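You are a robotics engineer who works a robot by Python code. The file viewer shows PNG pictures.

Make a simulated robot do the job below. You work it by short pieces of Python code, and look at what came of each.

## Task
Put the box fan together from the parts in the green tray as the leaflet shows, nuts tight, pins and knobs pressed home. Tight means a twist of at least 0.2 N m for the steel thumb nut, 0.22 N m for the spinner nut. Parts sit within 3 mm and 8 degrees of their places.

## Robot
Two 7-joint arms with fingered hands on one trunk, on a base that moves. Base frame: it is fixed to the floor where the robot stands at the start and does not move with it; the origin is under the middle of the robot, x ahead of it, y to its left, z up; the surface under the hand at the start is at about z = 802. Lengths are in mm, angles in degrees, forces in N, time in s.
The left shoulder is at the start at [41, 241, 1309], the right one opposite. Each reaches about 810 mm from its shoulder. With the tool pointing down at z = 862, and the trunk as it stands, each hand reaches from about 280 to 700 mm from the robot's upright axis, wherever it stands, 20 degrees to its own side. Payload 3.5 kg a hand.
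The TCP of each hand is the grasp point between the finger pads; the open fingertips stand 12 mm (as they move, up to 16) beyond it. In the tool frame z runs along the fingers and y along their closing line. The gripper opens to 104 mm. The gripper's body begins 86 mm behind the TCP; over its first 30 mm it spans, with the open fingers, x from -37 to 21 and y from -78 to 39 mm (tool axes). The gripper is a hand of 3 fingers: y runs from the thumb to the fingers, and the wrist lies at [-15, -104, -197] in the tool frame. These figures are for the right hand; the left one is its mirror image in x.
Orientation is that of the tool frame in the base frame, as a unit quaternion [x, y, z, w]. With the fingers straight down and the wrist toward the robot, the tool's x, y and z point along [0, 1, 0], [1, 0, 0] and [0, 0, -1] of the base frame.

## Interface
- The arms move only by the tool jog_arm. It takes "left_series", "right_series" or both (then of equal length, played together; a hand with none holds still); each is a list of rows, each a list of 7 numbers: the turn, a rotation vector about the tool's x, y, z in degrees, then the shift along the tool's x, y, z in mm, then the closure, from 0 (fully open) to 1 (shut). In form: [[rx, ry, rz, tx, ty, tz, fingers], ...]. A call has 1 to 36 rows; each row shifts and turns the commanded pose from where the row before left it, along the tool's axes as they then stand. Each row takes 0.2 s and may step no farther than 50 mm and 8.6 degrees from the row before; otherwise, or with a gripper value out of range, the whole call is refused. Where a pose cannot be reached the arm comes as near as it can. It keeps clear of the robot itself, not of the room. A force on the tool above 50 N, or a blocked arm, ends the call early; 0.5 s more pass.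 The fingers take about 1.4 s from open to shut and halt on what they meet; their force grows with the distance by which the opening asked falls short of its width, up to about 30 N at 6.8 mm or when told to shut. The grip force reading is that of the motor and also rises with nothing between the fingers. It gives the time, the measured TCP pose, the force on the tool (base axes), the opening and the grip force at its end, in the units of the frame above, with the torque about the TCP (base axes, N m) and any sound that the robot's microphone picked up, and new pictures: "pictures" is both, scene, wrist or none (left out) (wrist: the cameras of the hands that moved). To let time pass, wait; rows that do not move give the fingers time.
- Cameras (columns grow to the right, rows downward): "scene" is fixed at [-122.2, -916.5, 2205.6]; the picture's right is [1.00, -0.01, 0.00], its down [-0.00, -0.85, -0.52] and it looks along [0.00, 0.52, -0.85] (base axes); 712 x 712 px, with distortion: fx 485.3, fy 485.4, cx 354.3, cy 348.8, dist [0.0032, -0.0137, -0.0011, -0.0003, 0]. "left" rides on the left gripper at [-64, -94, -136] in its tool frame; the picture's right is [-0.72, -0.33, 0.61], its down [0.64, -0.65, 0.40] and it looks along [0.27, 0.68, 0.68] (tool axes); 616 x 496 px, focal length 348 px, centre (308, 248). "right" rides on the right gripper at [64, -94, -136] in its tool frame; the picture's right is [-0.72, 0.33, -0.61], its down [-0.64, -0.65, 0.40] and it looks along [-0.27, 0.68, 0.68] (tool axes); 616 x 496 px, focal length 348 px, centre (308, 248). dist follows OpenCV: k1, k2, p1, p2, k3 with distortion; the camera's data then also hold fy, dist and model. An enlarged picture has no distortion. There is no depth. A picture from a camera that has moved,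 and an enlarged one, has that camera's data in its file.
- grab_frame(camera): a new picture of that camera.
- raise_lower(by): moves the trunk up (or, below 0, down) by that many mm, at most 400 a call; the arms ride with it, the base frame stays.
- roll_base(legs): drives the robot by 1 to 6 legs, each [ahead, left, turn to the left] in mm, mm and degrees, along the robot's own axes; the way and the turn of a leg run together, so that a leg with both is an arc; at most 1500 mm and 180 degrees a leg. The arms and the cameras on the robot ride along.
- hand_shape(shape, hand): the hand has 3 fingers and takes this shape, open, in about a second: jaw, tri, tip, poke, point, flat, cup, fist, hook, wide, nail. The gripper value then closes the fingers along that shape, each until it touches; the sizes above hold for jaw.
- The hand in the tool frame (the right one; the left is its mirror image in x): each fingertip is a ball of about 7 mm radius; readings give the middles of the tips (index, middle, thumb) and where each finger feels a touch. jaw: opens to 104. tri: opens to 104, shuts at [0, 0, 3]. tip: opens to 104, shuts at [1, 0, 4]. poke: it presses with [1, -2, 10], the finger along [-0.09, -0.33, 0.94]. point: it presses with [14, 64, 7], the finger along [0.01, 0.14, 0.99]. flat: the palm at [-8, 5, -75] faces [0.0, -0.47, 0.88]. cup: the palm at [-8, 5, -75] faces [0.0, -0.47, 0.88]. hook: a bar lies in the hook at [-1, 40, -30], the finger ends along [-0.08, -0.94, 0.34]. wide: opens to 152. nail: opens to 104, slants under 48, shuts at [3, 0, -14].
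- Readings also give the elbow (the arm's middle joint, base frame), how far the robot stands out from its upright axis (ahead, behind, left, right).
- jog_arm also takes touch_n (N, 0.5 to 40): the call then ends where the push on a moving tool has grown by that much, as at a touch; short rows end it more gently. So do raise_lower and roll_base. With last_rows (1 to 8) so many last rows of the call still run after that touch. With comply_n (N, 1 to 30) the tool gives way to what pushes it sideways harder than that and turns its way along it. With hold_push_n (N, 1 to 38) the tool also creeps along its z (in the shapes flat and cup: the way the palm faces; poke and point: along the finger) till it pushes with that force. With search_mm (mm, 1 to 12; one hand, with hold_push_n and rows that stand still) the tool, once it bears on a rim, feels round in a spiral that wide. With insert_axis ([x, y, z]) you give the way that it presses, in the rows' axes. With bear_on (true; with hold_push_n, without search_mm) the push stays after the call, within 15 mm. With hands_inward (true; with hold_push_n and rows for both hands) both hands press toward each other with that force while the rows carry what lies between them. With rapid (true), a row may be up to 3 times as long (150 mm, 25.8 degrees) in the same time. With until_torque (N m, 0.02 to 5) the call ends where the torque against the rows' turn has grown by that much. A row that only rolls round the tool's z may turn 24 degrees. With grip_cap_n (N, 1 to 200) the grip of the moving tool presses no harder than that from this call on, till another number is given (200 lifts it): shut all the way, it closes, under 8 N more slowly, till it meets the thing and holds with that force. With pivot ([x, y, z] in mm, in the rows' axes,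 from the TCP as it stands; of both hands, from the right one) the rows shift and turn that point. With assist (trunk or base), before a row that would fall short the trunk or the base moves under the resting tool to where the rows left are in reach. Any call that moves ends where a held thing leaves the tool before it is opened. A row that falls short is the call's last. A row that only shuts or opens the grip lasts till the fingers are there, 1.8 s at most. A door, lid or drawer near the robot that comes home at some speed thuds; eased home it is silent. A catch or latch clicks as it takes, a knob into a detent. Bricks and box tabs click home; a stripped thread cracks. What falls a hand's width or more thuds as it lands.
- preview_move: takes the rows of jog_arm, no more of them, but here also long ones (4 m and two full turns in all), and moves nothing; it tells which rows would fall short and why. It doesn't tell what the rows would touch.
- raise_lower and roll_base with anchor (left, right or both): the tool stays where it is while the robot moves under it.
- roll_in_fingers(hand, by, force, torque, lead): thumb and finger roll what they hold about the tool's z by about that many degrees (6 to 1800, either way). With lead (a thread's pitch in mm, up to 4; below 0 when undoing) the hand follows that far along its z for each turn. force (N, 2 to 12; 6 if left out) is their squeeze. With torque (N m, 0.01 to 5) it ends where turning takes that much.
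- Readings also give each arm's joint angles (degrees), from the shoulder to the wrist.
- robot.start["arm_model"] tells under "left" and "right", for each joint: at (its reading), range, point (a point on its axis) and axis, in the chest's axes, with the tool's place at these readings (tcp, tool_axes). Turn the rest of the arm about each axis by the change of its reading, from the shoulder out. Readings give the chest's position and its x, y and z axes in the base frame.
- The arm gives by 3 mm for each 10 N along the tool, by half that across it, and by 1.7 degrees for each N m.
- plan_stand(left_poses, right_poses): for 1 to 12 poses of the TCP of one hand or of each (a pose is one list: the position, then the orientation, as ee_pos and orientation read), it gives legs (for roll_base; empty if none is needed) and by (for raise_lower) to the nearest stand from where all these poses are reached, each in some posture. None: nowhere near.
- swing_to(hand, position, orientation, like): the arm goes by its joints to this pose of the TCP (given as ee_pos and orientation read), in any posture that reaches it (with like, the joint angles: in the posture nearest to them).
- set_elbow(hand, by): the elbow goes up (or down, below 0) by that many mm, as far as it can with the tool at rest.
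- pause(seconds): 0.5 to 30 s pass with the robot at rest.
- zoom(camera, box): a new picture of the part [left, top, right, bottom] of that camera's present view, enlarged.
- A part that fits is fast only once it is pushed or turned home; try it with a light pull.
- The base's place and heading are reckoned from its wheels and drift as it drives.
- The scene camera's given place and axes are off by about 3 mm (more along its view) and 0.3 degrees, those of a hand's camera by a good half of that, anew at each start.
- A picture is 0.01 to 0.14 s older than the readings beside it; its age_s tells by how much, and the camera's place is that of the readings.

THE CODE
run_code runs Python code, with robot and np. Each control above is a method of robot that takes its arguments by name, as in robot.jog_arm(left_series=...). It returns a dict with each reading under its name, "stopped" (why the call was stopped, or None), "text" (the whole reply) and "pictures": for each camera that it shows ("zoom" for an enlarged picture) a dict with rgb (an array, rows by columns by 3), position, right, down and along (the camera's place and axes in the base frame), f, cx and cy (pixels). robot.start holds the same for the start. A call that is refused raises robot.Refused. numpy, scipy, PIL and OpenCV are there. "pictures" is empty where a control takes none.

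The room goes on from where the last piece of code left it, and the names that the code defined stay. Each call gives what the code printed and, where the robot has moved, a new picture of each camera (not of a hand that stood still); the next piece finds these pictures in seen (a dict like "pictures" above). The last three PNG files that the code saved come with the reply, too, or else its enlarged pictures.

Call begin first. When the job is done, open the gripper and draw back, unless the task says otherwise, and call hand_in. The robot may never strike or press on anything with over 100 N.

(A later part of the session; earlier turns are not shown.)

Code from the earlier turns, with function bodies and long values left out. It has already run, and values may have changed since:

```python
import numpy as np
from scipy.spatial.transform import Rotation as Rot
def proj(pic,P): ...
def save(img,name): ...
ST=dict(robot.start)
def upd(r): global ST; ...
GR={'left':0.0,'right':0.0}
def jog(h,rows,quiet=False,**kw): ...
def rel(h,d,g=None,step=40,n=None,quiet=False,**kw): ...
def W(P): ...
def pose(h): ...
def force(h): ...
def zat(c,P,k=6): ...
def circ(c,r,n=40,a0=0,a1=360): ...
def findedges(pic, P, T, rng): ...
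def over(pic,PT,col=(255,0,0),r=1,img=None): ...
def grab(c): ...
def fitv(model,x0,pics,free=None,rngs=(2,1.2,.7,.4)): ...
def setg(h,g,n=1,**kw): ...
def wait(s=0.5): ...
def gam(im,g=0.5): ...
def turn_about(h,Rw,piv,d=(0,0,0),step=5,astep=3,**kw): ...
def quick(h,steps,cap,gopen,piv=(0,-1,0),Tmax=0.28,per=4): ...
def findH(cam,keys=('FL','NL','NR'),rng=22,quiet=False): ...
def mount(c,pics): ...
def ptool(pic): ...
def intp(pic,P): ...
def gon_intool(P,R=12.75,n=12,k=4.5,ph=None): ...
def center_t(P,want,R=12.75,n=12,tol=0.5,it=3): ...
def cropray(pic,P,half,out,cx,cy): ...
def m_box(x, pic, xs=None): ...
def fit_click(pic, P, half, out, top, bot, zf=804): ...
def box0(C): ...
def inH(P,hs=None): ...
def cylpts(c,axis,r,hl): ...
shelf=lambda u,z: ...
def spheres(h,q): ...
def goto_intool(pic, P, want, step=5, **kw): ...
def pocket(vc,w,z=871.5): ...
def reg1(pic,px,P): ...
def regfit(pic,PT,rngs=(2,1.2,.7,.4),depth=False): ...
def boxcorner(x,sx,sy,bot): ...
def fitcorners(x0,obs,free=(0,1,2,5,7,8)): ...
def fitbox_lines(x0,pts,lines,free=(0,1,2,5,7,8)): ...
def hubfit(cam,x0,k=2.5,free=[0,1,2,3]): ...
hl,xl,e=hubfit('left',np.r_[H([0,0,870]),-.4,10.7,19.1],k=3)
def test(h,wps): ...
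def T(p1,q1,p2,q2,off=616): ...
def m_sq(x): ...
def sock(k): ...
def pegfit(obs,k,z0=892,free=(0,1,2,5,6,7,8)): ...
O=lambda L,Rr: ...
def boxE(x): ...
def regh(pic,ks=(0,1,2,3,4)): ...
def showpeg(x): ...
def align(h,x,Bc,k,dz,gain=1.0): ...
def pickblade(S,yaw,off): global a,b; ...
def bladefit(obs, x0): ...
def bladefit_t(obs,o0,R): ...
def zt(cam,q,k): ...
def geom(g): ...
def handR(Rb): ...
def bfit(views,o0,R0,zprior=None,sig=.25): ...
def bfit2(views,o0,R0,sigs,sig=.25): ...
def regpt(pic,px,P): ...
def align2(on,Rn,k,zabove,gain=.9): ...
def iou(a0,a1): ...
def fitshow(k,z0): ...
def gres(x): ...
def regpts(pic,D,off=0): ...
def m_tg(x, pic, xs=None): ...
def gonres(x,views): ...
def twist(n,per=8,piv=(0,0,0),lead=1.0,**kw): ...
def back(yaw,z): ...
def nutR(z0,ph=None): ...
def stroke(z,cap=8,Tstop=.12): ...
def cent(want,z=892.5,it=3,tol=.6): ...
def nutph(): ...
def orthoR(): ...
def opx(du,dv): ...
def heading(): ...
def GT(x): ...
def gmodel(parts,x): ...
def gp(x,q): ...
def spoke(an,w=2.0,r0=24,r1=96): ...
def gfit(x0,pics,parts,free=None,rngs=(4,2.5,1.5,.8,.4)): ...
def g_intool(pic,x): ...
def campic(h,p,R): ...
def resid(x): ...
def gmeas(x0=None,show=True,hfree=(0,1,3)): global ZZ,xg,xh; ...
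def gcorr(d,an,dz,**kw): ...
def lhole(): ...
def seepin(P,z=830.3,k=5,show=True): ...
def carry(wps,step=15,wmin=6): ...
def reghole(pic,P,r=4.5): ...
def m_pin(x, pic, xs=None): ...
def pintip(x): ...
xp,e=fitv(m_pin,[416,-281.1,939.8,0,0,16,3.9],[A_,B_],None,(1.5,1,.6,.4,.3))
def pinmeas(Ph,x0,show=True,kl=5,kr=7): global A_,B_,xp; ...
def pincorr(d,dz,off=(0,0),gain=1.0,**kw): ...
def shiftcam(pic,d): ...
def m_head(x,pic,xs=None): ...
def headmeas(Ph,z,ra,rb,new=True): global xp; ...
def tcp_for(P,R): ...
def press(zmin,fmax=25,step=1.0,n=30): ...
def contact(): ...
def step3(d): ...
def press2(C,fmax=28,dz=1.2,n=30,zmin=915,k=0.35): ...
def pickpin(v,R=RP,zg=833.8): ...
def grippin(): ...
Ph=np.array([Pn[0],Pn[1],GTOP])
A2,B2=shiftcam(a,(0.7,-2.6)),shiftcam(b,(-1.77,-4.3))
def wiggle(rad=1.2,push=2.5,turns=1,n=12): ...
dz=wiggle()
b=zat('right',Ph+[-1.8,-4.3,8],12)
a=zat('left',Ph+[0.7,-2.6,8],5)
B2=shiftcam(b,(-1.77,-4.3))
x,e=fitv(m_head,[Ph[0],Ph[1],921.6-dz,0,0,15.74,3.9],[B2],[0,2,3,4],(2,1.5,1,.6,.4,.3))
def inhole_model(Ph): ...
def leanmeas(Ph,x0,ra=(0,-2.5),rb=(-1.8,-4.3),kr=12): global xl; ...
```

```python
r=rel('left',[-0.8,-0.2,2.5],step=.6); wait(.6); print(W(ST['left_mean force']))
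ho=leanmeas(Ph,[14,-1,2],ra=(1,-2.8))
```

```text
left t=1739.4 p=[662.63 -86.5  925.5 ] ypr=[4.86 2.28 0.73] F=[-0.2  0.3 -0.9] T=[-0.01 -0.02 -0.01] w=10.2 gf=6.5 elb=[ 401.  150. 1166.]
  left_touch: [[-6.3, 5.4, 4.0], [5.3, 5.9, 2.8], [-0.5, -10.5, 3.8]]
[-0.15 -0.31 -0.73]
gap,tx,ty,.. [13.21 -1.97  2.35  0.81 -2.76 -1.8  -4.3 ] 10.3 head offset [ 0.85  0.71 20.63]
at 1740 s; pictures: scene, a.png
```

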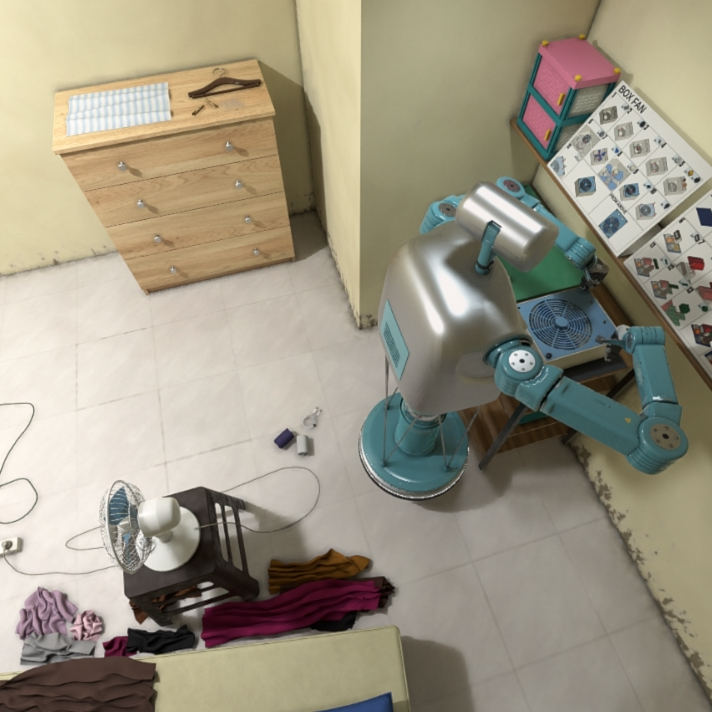

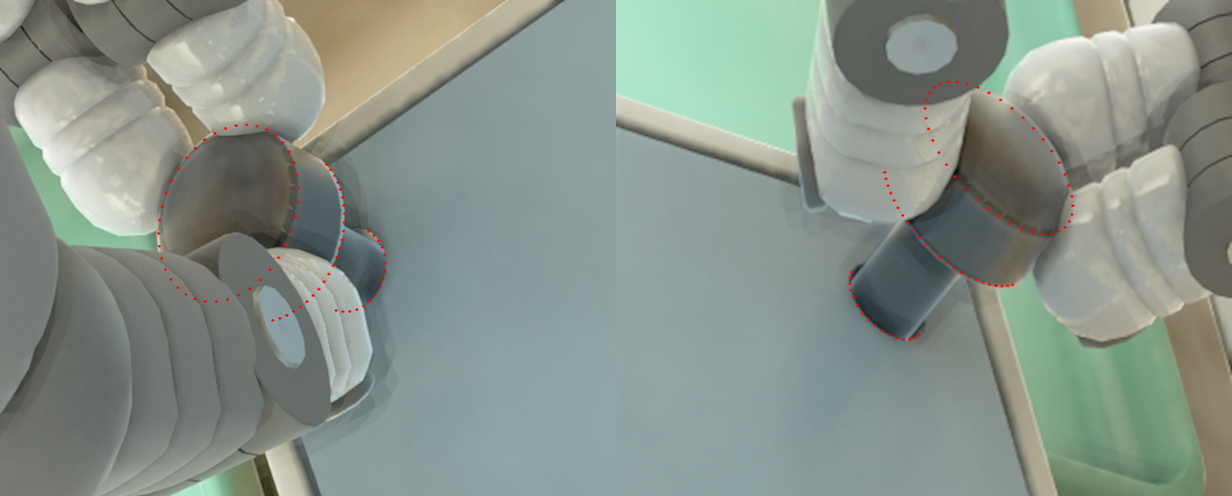

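```python
rel('left',[-ho[0]-.2,-ho[1]-.1,0],step=.5,quiet=True); wait(.5)
ho=leanmeas(Ph,[13.2,0,0],ra=(1,-2.8))
z0=pose('left')[0][2]
r=rel('left',[0,0,-10],step=.6,touch_n=3.5); wait(.6)
dz=z0-pose('left')[0][2]; print('down',dz,W(ST['left_mean force']))
ho=leanmeas(Ph,[max(13.2-dz+1,4),0,0],ra=(1,-2.8))
```

```text
gap,tx,ty,.. [14.47 -0.39  0.11 -0.13 -2.6  -1.8  -4.3 ] 9.6 head offset [ 0.04  0.15 21.92]
left t=1743.4 p=[662.3  -86.92 923.6 ] ypr=[4.76 2.28 0.74] F=[0.9 0.8 0.9] T=[-0.02  0.03 -0.03] w=10.3 gf=6.1 elb=[ 403.  149. 1169.]
  STOPPED: stopped in row 8 (left hand): the force on the tool changed by as much as was asked; the commanded pose now lies on the row's line, as far along as the tool got
  left_touch: [[-5.9, 4.4, 4.3], [5.4, 5.8, 2.7], [-0.3, -10.3, 2.6]]
  stopped in row 8 (left hand): the force on the tool changed by as much as was asked; the commanded pose now lies on the row's line, as far along as the tool got
down 2.0 [-0.07  0.    1.74]
gap,tx,ty,.. [12.34  1.54  1.77  0.77 -2.87 -1.8  -4.3 ] 9.9 head offset [ 0.61 -0.53 19.77]
at 1744 s; pictures: scene, a.png
```

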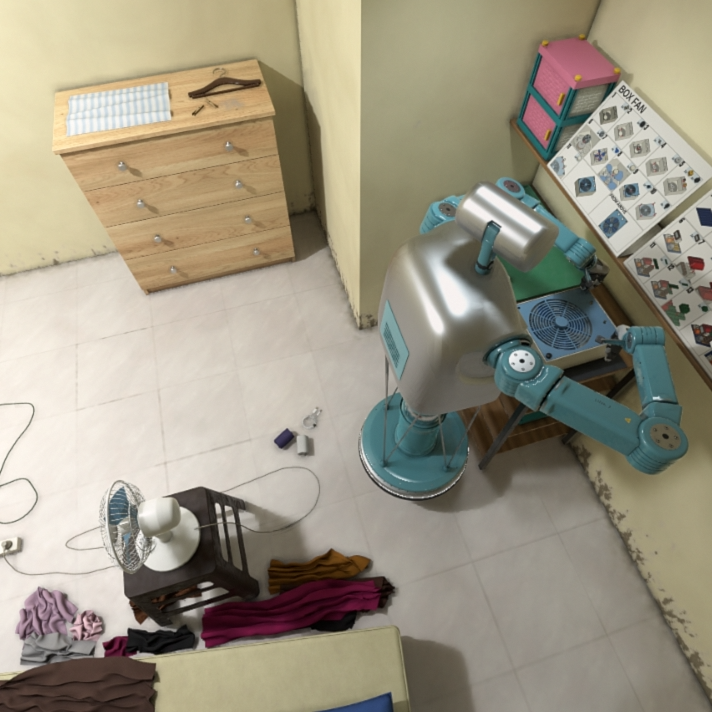

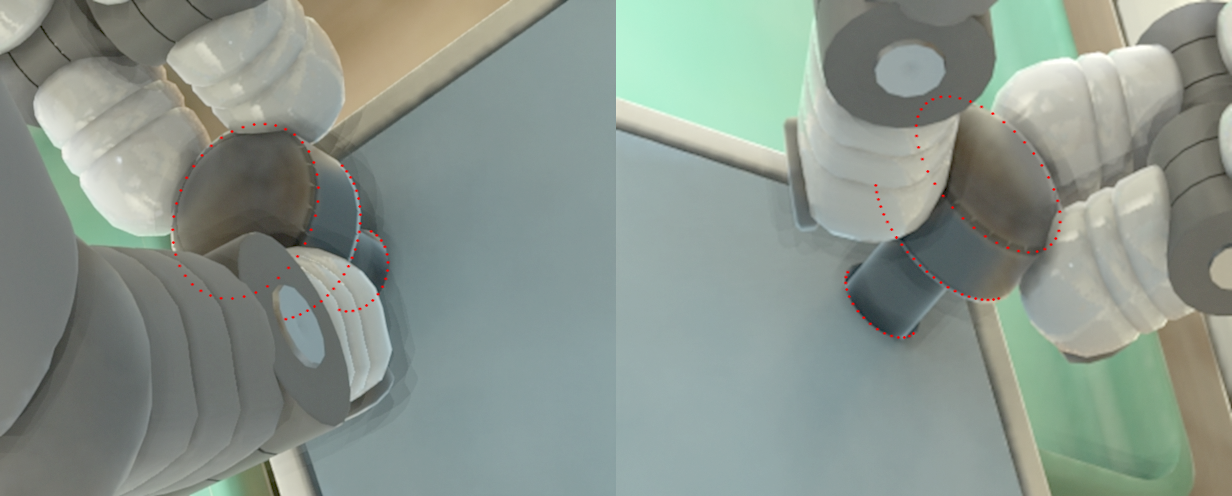

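```python
rel('left',[-ho[0],-ho[1],0.3],step=.5,quiet=True)
dz=wiggle(rad=1.6,push=1.0,turns=2,n=15); wait(.6)
ho=leanmeas(Ph,[max(12.3-dz,4),0,0],ra=(1,-2.8))
```

```text
wiggle moved [ 0.1 -0.4 -0.2] [660.7 -86.4 924.2] [ 1.  -0.2  1.5] 11.3 [[-5.7, 5.4, 4.1], [6.5, 5.3, 3.3], [-0.2, -11.9, 2.6]] None
gap,tx,ty,.. [12.96 -1.52 -0.8   0.64 -1.7  -1.8  -4.3 ] 10.2 head offset [-0.28  0.54 20.4 ]
at 1752 s; pictures: scene, a.png
```

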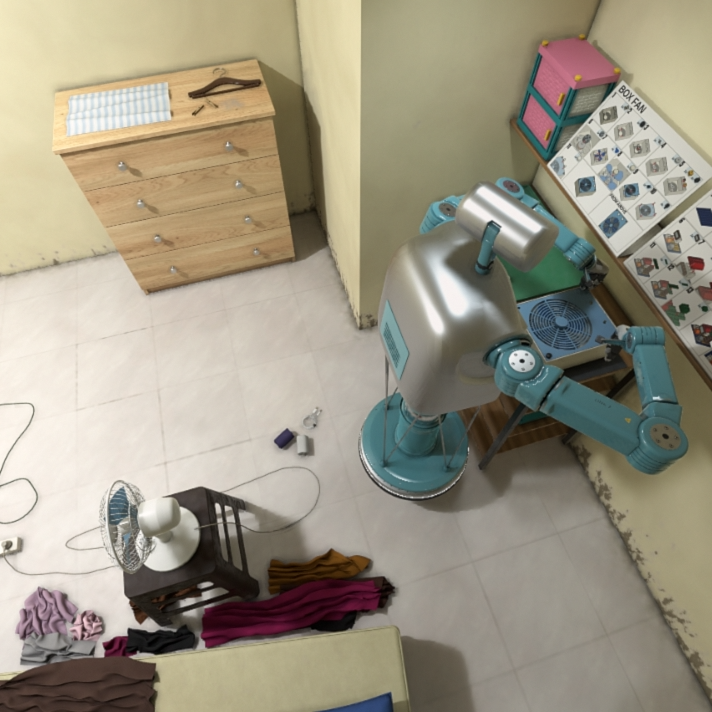

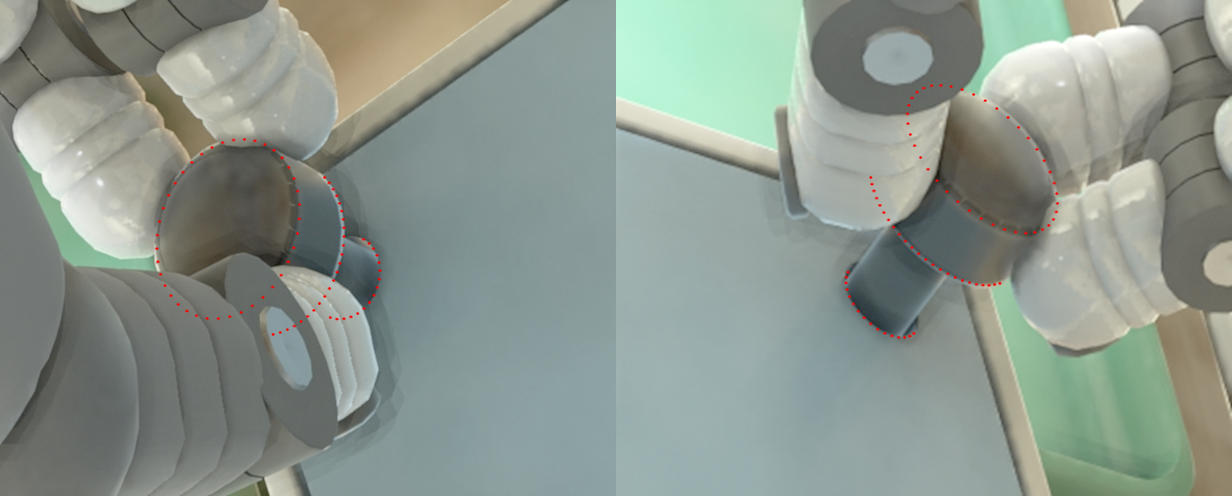

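```python
r=rel('left',[0.3,-0.4,4],step=.7,quiet=True); print(force('left'),ST['left_touch'])
r=rel('left',[0,0,11],step=1.5); wait(.6)
a=zat('left',Ph+[0.7,-2.5,-1],20); b=zat('right',Ph+[-1.8,-4.3,0],25)
save(np.hstack([gam(z['rgb'],.5) for z in(a,b)]),'b.png')
ah=a
p=pose('left')[0]
d=pinmeas(Ph,[Ph[0],Ph[1],p[2]-2,0,0,15.74,3.9],kr=9)
```

```text
[-0.55  0.26 -0.1 ] [[-5.7, 5.3, 3.7], [6.0, 4.7, 3.1], [-0.3, -10.8, 2.5]]
left t=1755.8 p=[661.88 -89.09 937.5 ] ypr=[4.76 2.28 0.74] F=[ 0.1 -0.3  1.3] T=[0. 0. 0.] w=11.3 gf=6.6 elb=[ 407.  152. 1172.]
  left_touch: [[-5.3, 5.2, 3.4], [6.4, 5.2, 3.2], [0.3, -10.8, 2.6]]
reg [ 1.74 -2.59  0.  ] 8.8 0.07
reg [-1.83 -3.95  0.  ] 11.4 0.03
[659.47 -83.31 935.48  -0.83   0.48  15.74   3.9 ] 0.083 tip-hole [ 0.44  0.37 10.5 ]
at 1756 s; pictures: scene, left, b.png, a.png
```

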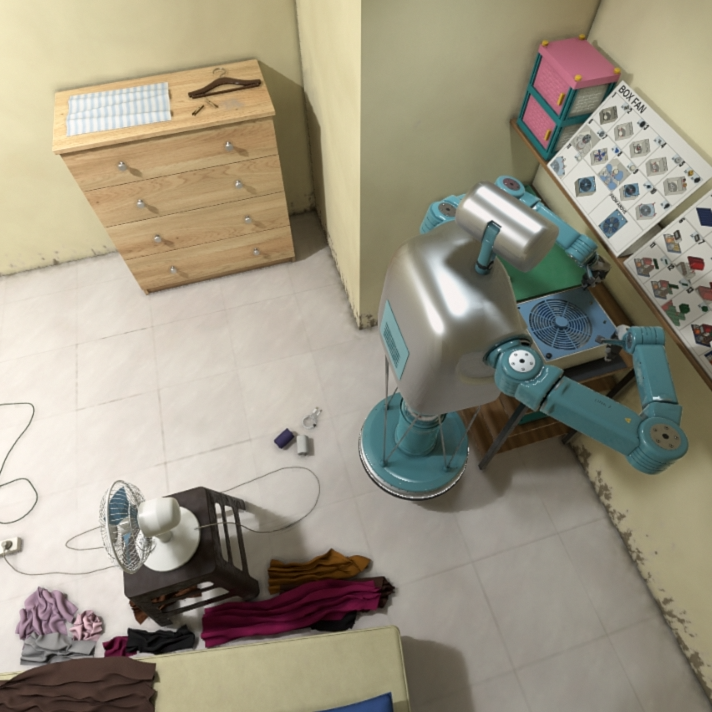

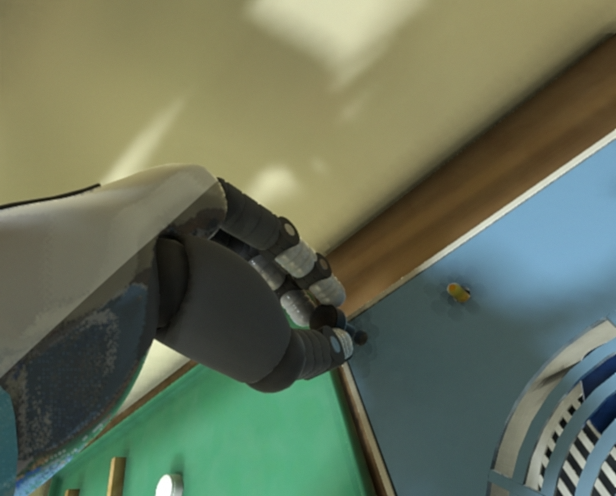

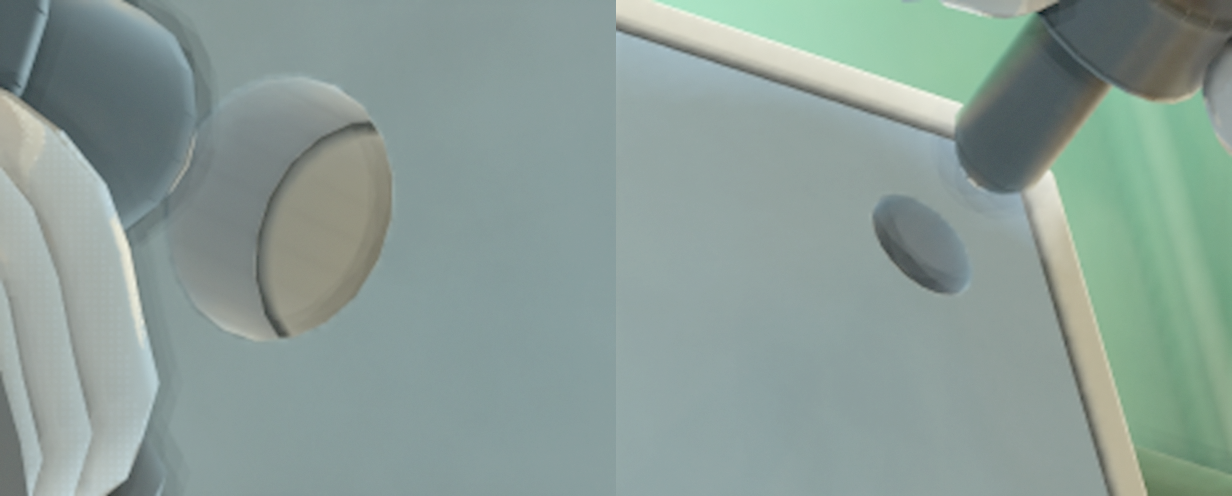

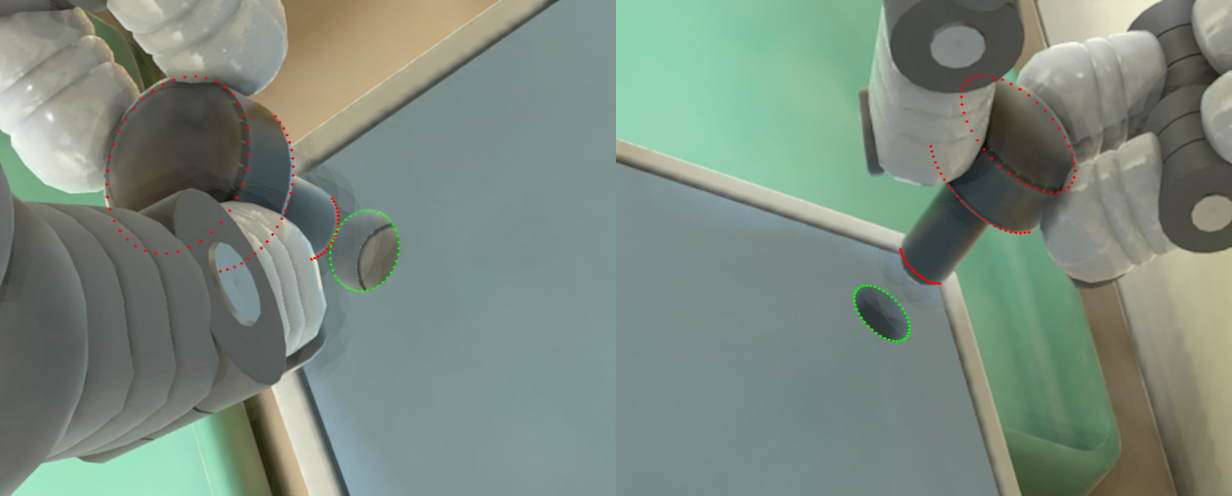

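```python
mv=np.array([-d[0],-d[1],-7]); rel('left',mv,step=1.5,quiet=True); wait(.6)
d=pinmeas(Ph,xp+[*mv,0,0,0,0],kr=9)
rel('left',[-d[0],-d[1],-0.5],step=.5,quiet=True)
r=rel('left',[0,0,-(d[2]-0.5)-0.3],step=.6,touch_n=2); wait(.5)
ho=leanmeas(Ph,[15,0,0],ra=(1,-2.8))
```

```text
reg [ 0.09 -1.75  0.  ] 6.4 0.06
reg [-1.81 -4.04  0.  ] 6.5 0.05
[658.83 -84.4  929.33   0.17   0.67  15.74   3.9 ] 0.061 tip-hole [-0.28 -0.3   4.34]
left t=1760.6 p=[661.45 -87.72 927.3 ] ypr=[4.76 2.28 0.74] F=[-0.4 -0.2  0.9] T=[ 0.01  0.02 -0.01] w=11.3 gf=6.5 elb=[ 401.  150. 1165.]
  left_touch: [[-6.6, 4.9, 3.1], [6.6, 5.1, 2.6], [-0.2, -10.8, 2.6]]
gap,tx,ty,.. [16.07  0.33  1.94  0.88 -3.43 -1.8  -4.3 ] 10.1 head offset [ 0.8  -0.13 23.5 ]
at 1761 s; pictures: scene, left, a.png
```

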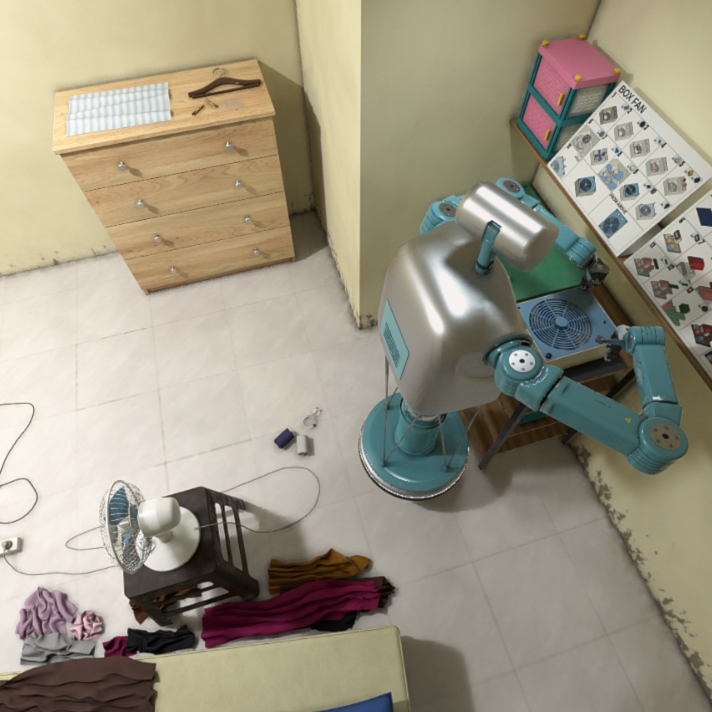

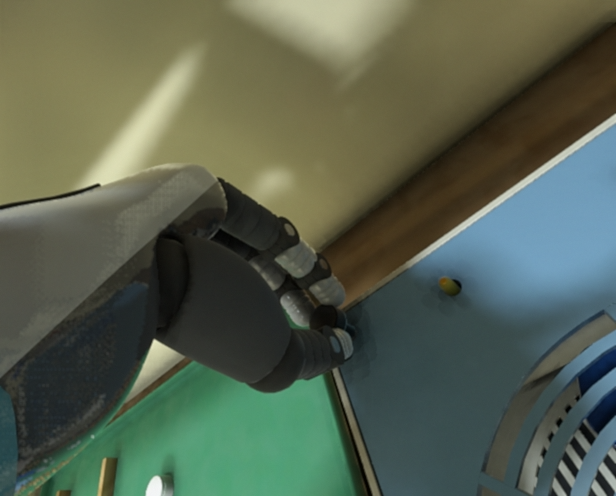

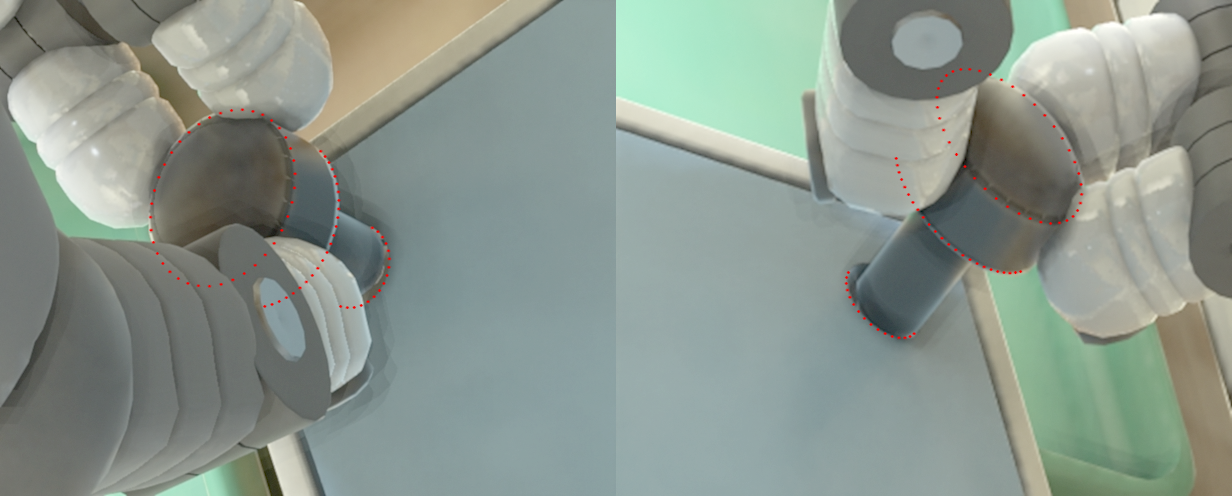

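```python
rel('left',[0,0,-1],step=.5,touch_n=2,quiet=True)
rel('left',[0.6,-0.7,0],step=.4,quiet=True); wait(.5)
ho=leanmeas(Ph,[15,2,3],ra=(1,-2.8))
z0=pose('left')[0][2]
r=rel('left',[0,0,-6],step=.5,touch_n=3); wait(.6)
dz=z0-pose('left')[0][2]; print('down',dz,W(ST['left_mean force']))
ho=leanmeas(Ph,[max(15-dz+.5,4),1,2],ra=(1,-2.8))
```

```text
gap,tx,ty,.. [14.28  0.53 -0.48  0.9  -2.77 -1.8  -4.3 ] 9.5 head offset [-0.18 -0.2  21.73]
left t=1766.2 p=[662.67 -88.17 923.5 ] ypr=[4.76 2.28 0.74] F=[-1.1 -0.3  0.8] T=[0.01 0.03 0.01] w=8.6 gf=6.7 elb=[ 405.  147. 1160.]
  STOPPED: stopped in row 11 (left hand): the force on the tool changed by as much as was asked; the commanded pose now lies on the row's line, as far along as the tool got
  left_touch: [[-6.9, 4.5, 4.2], [5.7, 4.8, 2.7], [0.5, -12.2, 3.9]]
  stopped in row 11 (left hand): the force on the tool changed by as much as was asked; the commanded pose now lies on the row's line, as far along as the tool got
down 1.2999999999999545 [-0.27 -0.36  1.34]
gap,tx,ty,.. [12.47  0.58  1.12  1.29 -3.14 -1.8  -4.3 ] 9.9 head offset [ 0.39 -0.2  19.92]
at 1767 s; pictures: scene, left, a.png
```

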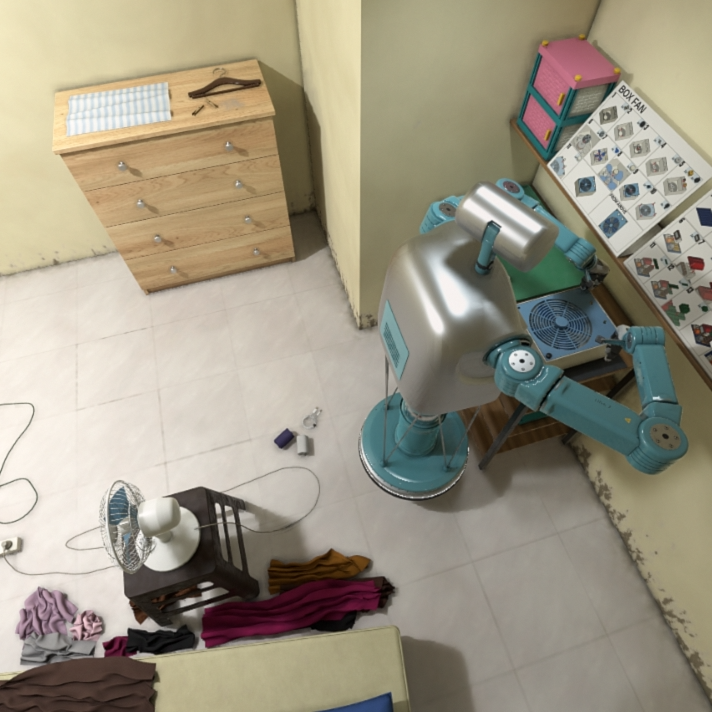

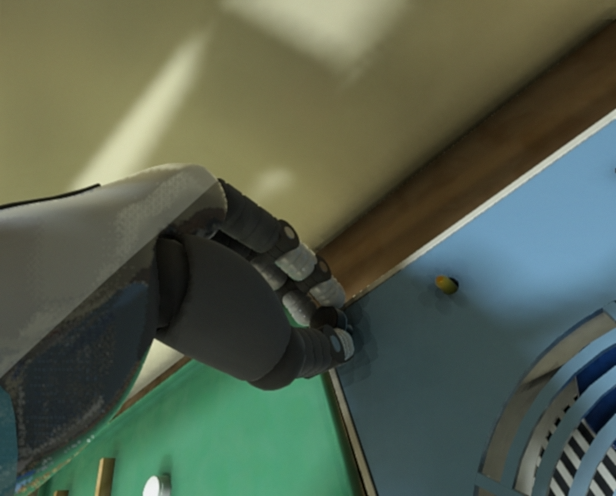

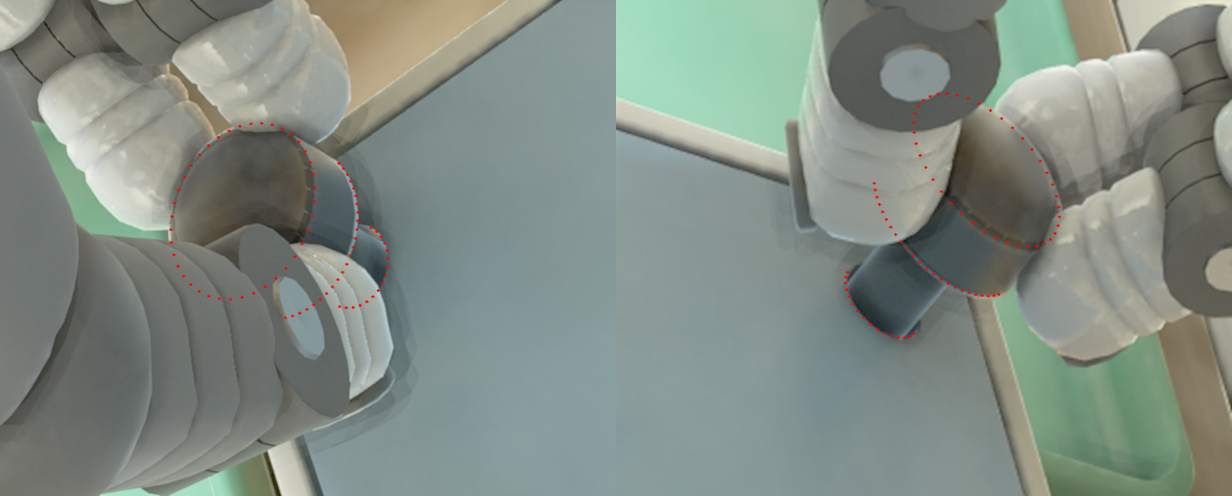

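```python
def peck(offs,lift=2.0,push=2.5,need=2.2):
    z0=pose('left')[0][2]; cur=np.zeros(2)
    for o in offs:
        o=np.array(o,float)
        rel('left',[0,0,lift],step=1,quiet=True); rel('left',[*(o-cur),0],step=.7,quiet=True); cur=o
        r=jog('left',[[0,0,0,*pose('left')[1].inv().apply([0,0,-.6]),GR['left']]]*12,touch_n=push,quiet=True) if False else None
        rows=[[0,0,0,*pose('left')[1].inv().apply([0,0,-.6]),GR['left']]]*13
        r=upd(robot.jog_arm(left_series=rows,touch_n=push)); wait(.5)
        p=pose('left')[0]; print(o,'p',p.round(1),'sank',round(z0-p[2],1),W(ST['left_mean force']).round(1),ST['left_grip_width'],bool(r['stopped']))
        if z0-p[2]>need: return o,z0-p[2]
    return None,0
o,dz=peck([(1.5,0),(0,1.5),(-1.5,0),(0,-1.5),(1.5,1.5),(-1.5,1.5),(-1.5,-1.5),(1.5,-1.5)])
ho=leanmeas(Ph,[max(12.4-dz,4),0,0],ra=(1,-2.8))
```

```text
[1.5 0. ] p [664.2 -88.3 924.2] sank -0.7 [-0.9  0.   0.3] 10.1 True
[0.  1.5] p [663.9 -86.3 923.9] sank -0.4 [-0.3 -0.4  1.1] 8.8 True
[-1.5  0. ] p [661.4 -87.7 924.2] sank -0.7 [-0.   0.3  0.5] 5.6 True
[ 0.  -1.5] p [662.9 -89.1 924.5] sank -1.0 [-0.2  0.2  0.7] 5.7 True
[1.5 1.5] p [663.5 -86.  923.5] sank 0.0 [-0.9 -0.6  0.7] 6.9 True
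[-1.5  1.5] p [661.7 -85.6 922.4] sank 1.1 [ 1.  -0.7  0.6] 7.1 True
[-1.5 -1.5] p [661.6 -89.6 923.1] sank 0.4 [0.1 0.6 1.3] 7.6 True
[ 1.5 -1.5] p [664.8 -88.8 923.7] sank -0.2 [-1.4 -0.3  0.7] 6.8 True
gap,tx,ty,.. [13.21  1.55  5.41  1.1  -2.87 -1.8  -4.3 ] 8.1 head offset [ 1.95 -0.56 20.56]
at 1800 s; pictures: scene, a.png
```

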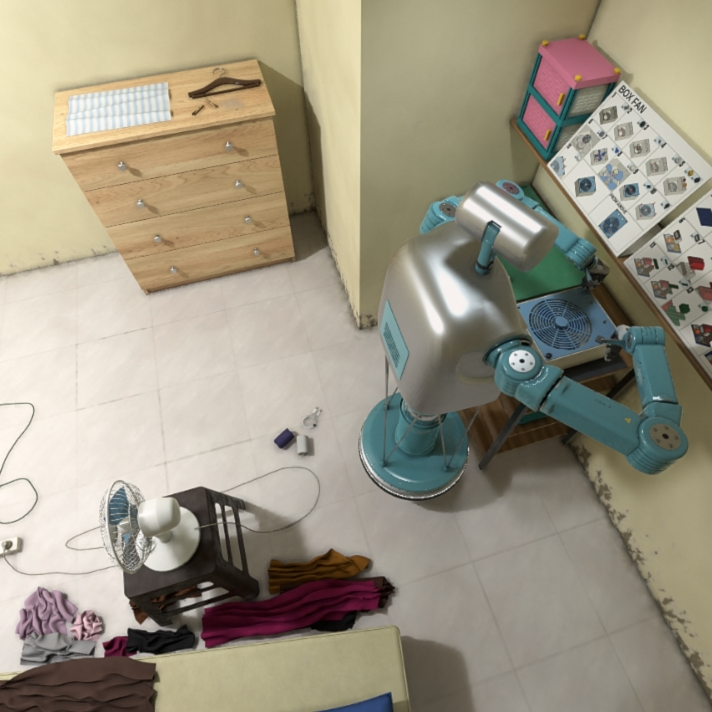

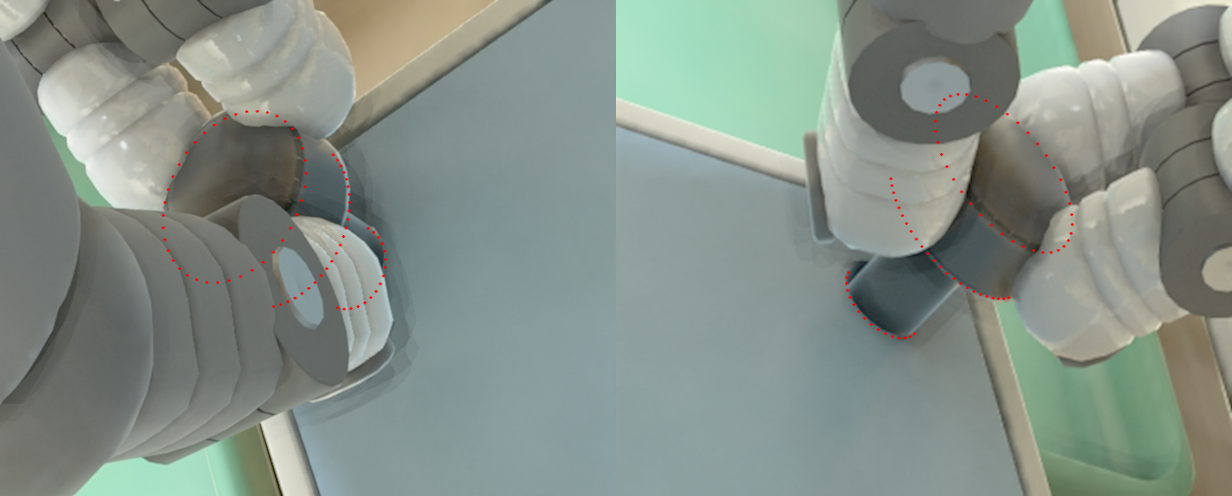

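```python
rel('left',[-ho[0]+.3,-ho[1],0],step=.5,quiet=True); wait(.5)
ho=leanmeas(Ph,[12.6,0,0],ra=(1,-2.8))
setg('left',0.80); wait(.5)
ho2=leanmeas(Ph,[12.4,0,0],ra=(1,-2.8)); print(pose('left')[0],ST['left_fingertips'])
```

```text
gap,tx,ty,.. [13.3   0.7   4.62  1.53 -2.21 -1.8  -4.3 ] 8.4 head offset [ 1.67 -0.25 20.68]
w 21.2 gf 0.0 tips [[-7.7, 18.1, 4.3], [8.4, 16.8, 4.3], [-0.6, -18.5, 3.7]] {'left_mean force': [-0.03, -0.3, 0.35], 'right_mean force': [-0.03, 0.12, 0.04]}
gap,tx,ty,.. [13.51  0.57  3.26  1.87 -2.07 -1.8  -4.3 ] 10.3 head offset [ 1.19 -0.21 20.93]
[662.82 -88.73 924.5 ] [[-7.7, 18.1, 4.3], [8.4, 16.8, 4.3], [-0.6, -18.5, 3.7]]
at 1803 s; pictures: scene, left, a.png
```

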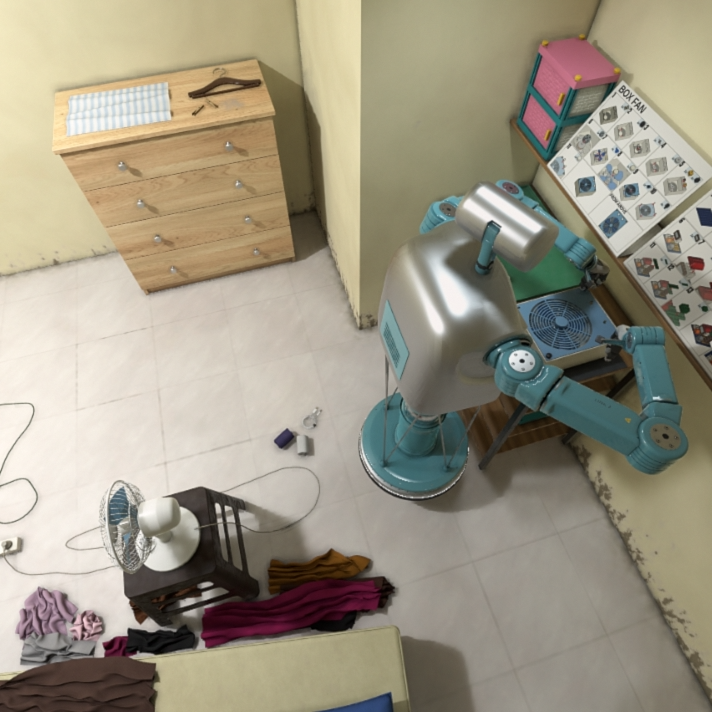

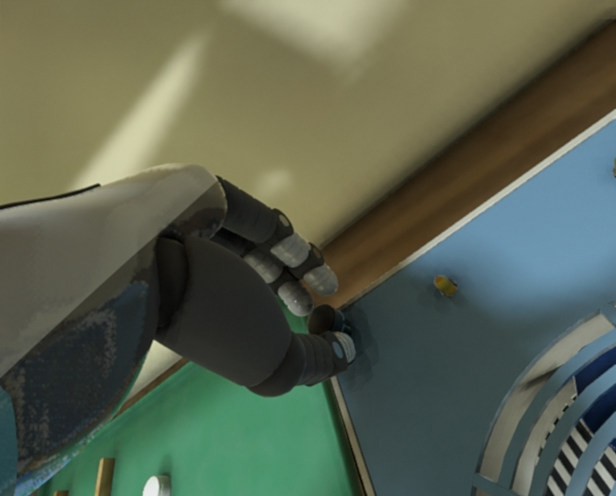

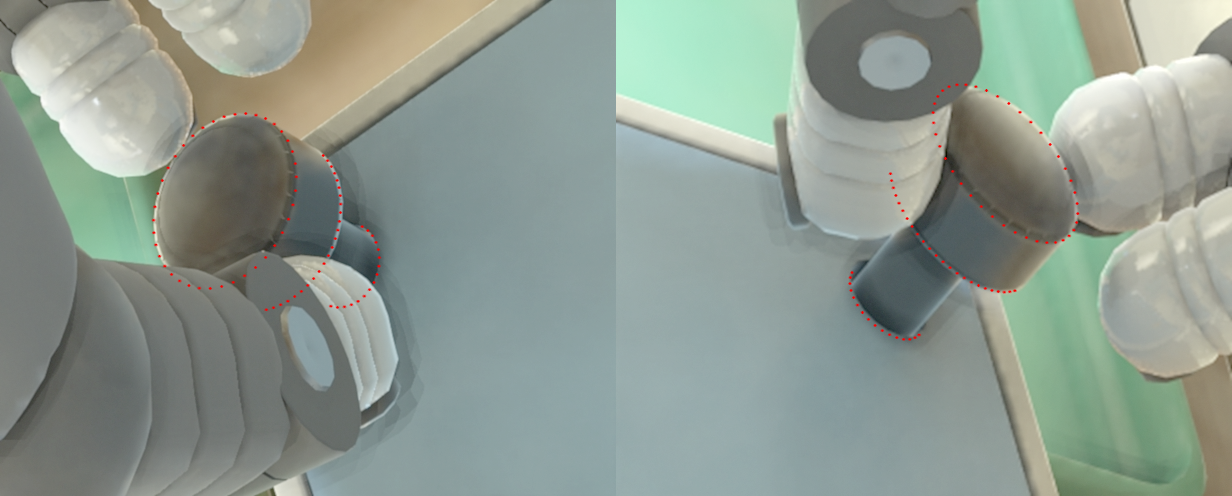

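```python
a=grab('left'); c=Ph+[xl[3],xl[4],0]
print('head in tool',intp(a,c+ho2).round(2),'axis in tool',intp(a,c+[0,0,21]).round(2))
t=intp(a,c+[0,0,21]); R=pose('left')[1]
mv=R.apply([t[0]-(-0.3),t[1]-(-1.5),0]); mv[2]=-3.3; print(mv)
r=rel('left',mv,step=.8,touch_n=1.5)
setg('left',1.0,grip_cap_n=6); setg('left',1.0,n=2,grip_cap_n=12); wait(.6)
print(ST['left_touch'],W(ST['left_mean force']))
ho=leanmeas(Ph,[12.8,0,1],ra=(1.5,-2.3))
```

```text
head in tool [ 2.95 -1.65  1.42] axis in tool [ 3.25 -2.81  1.3 ]
[-1.61  3.43 -3.3 ]
left t=1804.6 p=[661.16 -85.45 919.6 ] ypr=[4.86 2.18 0.67] F=[0.3 0.7 0.4] T=[ 0.02 -0.02 -0.01] w=21.4 gf=0.1 elb=[ 397.  149. 1157.]
w 12.2 gf 2.9 tips [[-9.5, 12.9, 3.9], [8.4, 10.4, 4.0], [-0.1, -17.8, 3.3]] {'left_mean force': [0.24, 0.06, -0.08], 'left_touch': [None, [4.9, 5.5, 3.5], [-1.1, -9.6, 3.1]], 'right_mean force': [0.1, -0.11, 0.22]}
w 13.0 gf 8.7 tips [[-9.0, 11.0, 4.2], [8.9, 10.5, 2.9], [0.7, -15.0, 2.1]] {'left_mean force': [-0.33, -0.01, 0.15], 'left_touch': [[-6.9, 7.0, 3.3], [4.8, 5.4, 2.8], [-1.0, -8.2, 2.5]], 'right_mean force': [-0.05, -0.37, -0.14]}
[[-7.1, 7.0, 2.8], [5.8, 5.9, 2.4], [-0.9, -8.1, 2.9]] [-0.44 -0.15 -0.22]
gap,tx,ty,.. [13.98  2.86  2.8   0.57 -2.67 -1.8  -4.3 ] 10.4 head offset [ 1.04 -1.07 21.38]
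at 1807 s; pictures: scene, left, a.png
```

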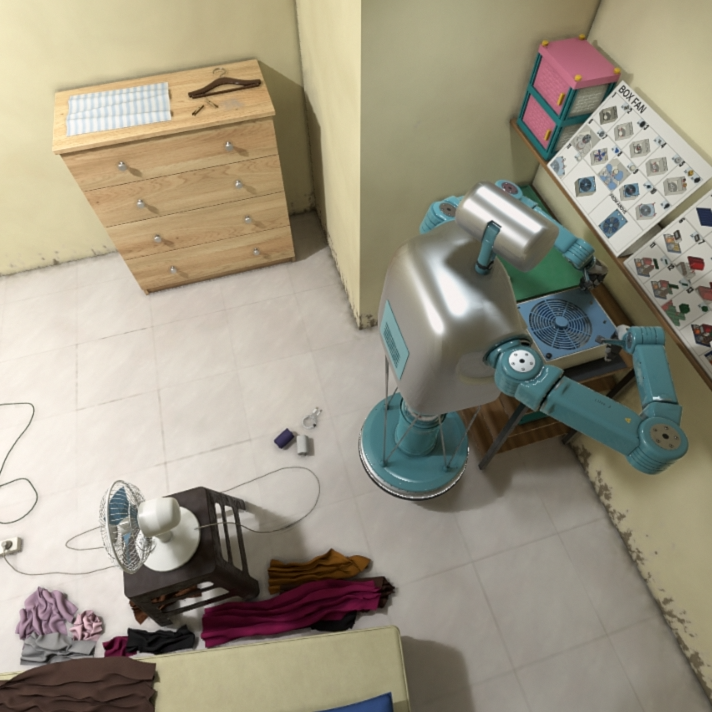

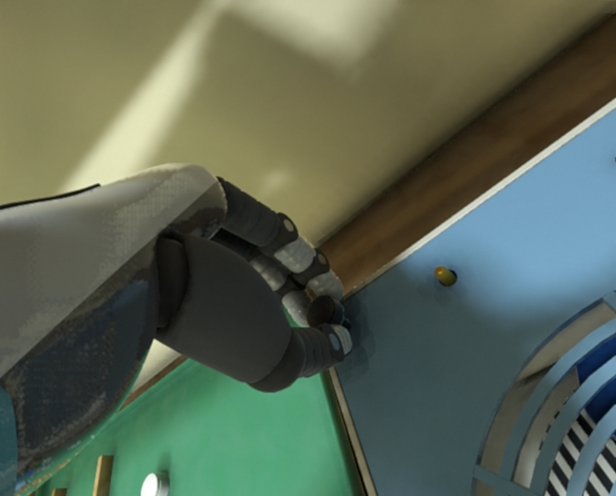

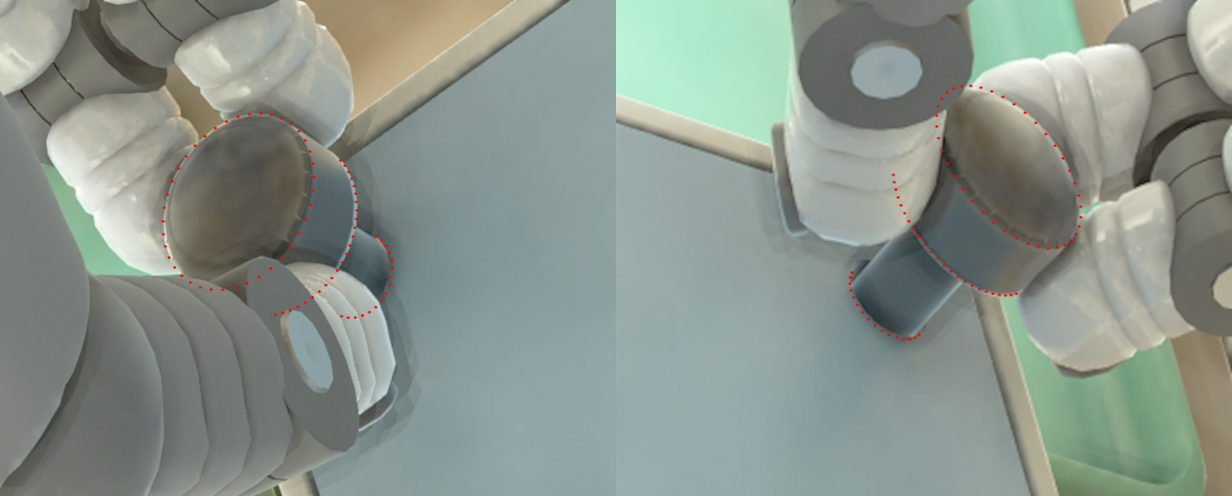

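```python
def uprt(ho,g=1.0,dz=0):
    # turn the hand about the hole's mouth so that the pin stands upright
    Rw=Rot.from_rotvec(np.radians([-g*xl[1],-g*xl[2],0])); p=pose('left')[0]
    return turn_about('left',Rw,p+[0,0,-20],d=[0,0,dz],step=.6,astep=1,quiet=True)
rel('left',[-ho[0]*.8,-ho[1]*.8,0],step=.4,quiet=True); wait(.5)
ho=leanmeas(Ph,[13.5,1,1],ra=(1,-2.5)); print(W(ST['left_mean force']))
z0=pose('left')[0][2]
r=rel('left',[0,0,-10],step=.5,touch_n=8); wait(.6)
dz=z0-pose('left')[0][2]; print('down',dz,W(ST['left_mean force']))
ho=leanmeas(Ph,[max(13.3-dz+.5,4),0,0],ra=(1,-2.8))
```

```text
gap,tx,ty,.. [14.36  0.05  1.32  0.81 -1.68 -1.8  -4.3 ] 11.1 head offset [ 0.5  -0.02 21.81]
[ 0.29 -0.26  0.07]
left t=1812.9 p=[659.94 -84.27 914.2 ] ypr=[4.86 2.18 0.67] F=[-0.4 -1.   1.6] T=[ 0.01  0.01 -0.03] w=11.1 gf=12.5 elb=[ 398.  151. 1153.]
  STOPPED: stopped in row 20 (left hand): the force on the tool changed by as much as was asked; the commanded pose now lies on the row's line, as far along as the tool got
  left_touch: [[-7.7, 7.5, 4.3], [4.8, 5.7, 2.6], [-1.8, -8.8, 2.7]]
  stopped in row 20 (left hand): the force on the tool changed by as much as was asked; the commanded pose now lies on the row's line, as far along as the tool got
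down 6.0 [ 0.59 -0.54  2.08]
gap,tx,ty,.. [ 8.39 -0.35  0.03  2.43 -0.55 -1.8  -4.3 ] 10.5 head offset [ 0.01  0.1  15.84]
at 1813 s; pictures: scene, left, a.png
```

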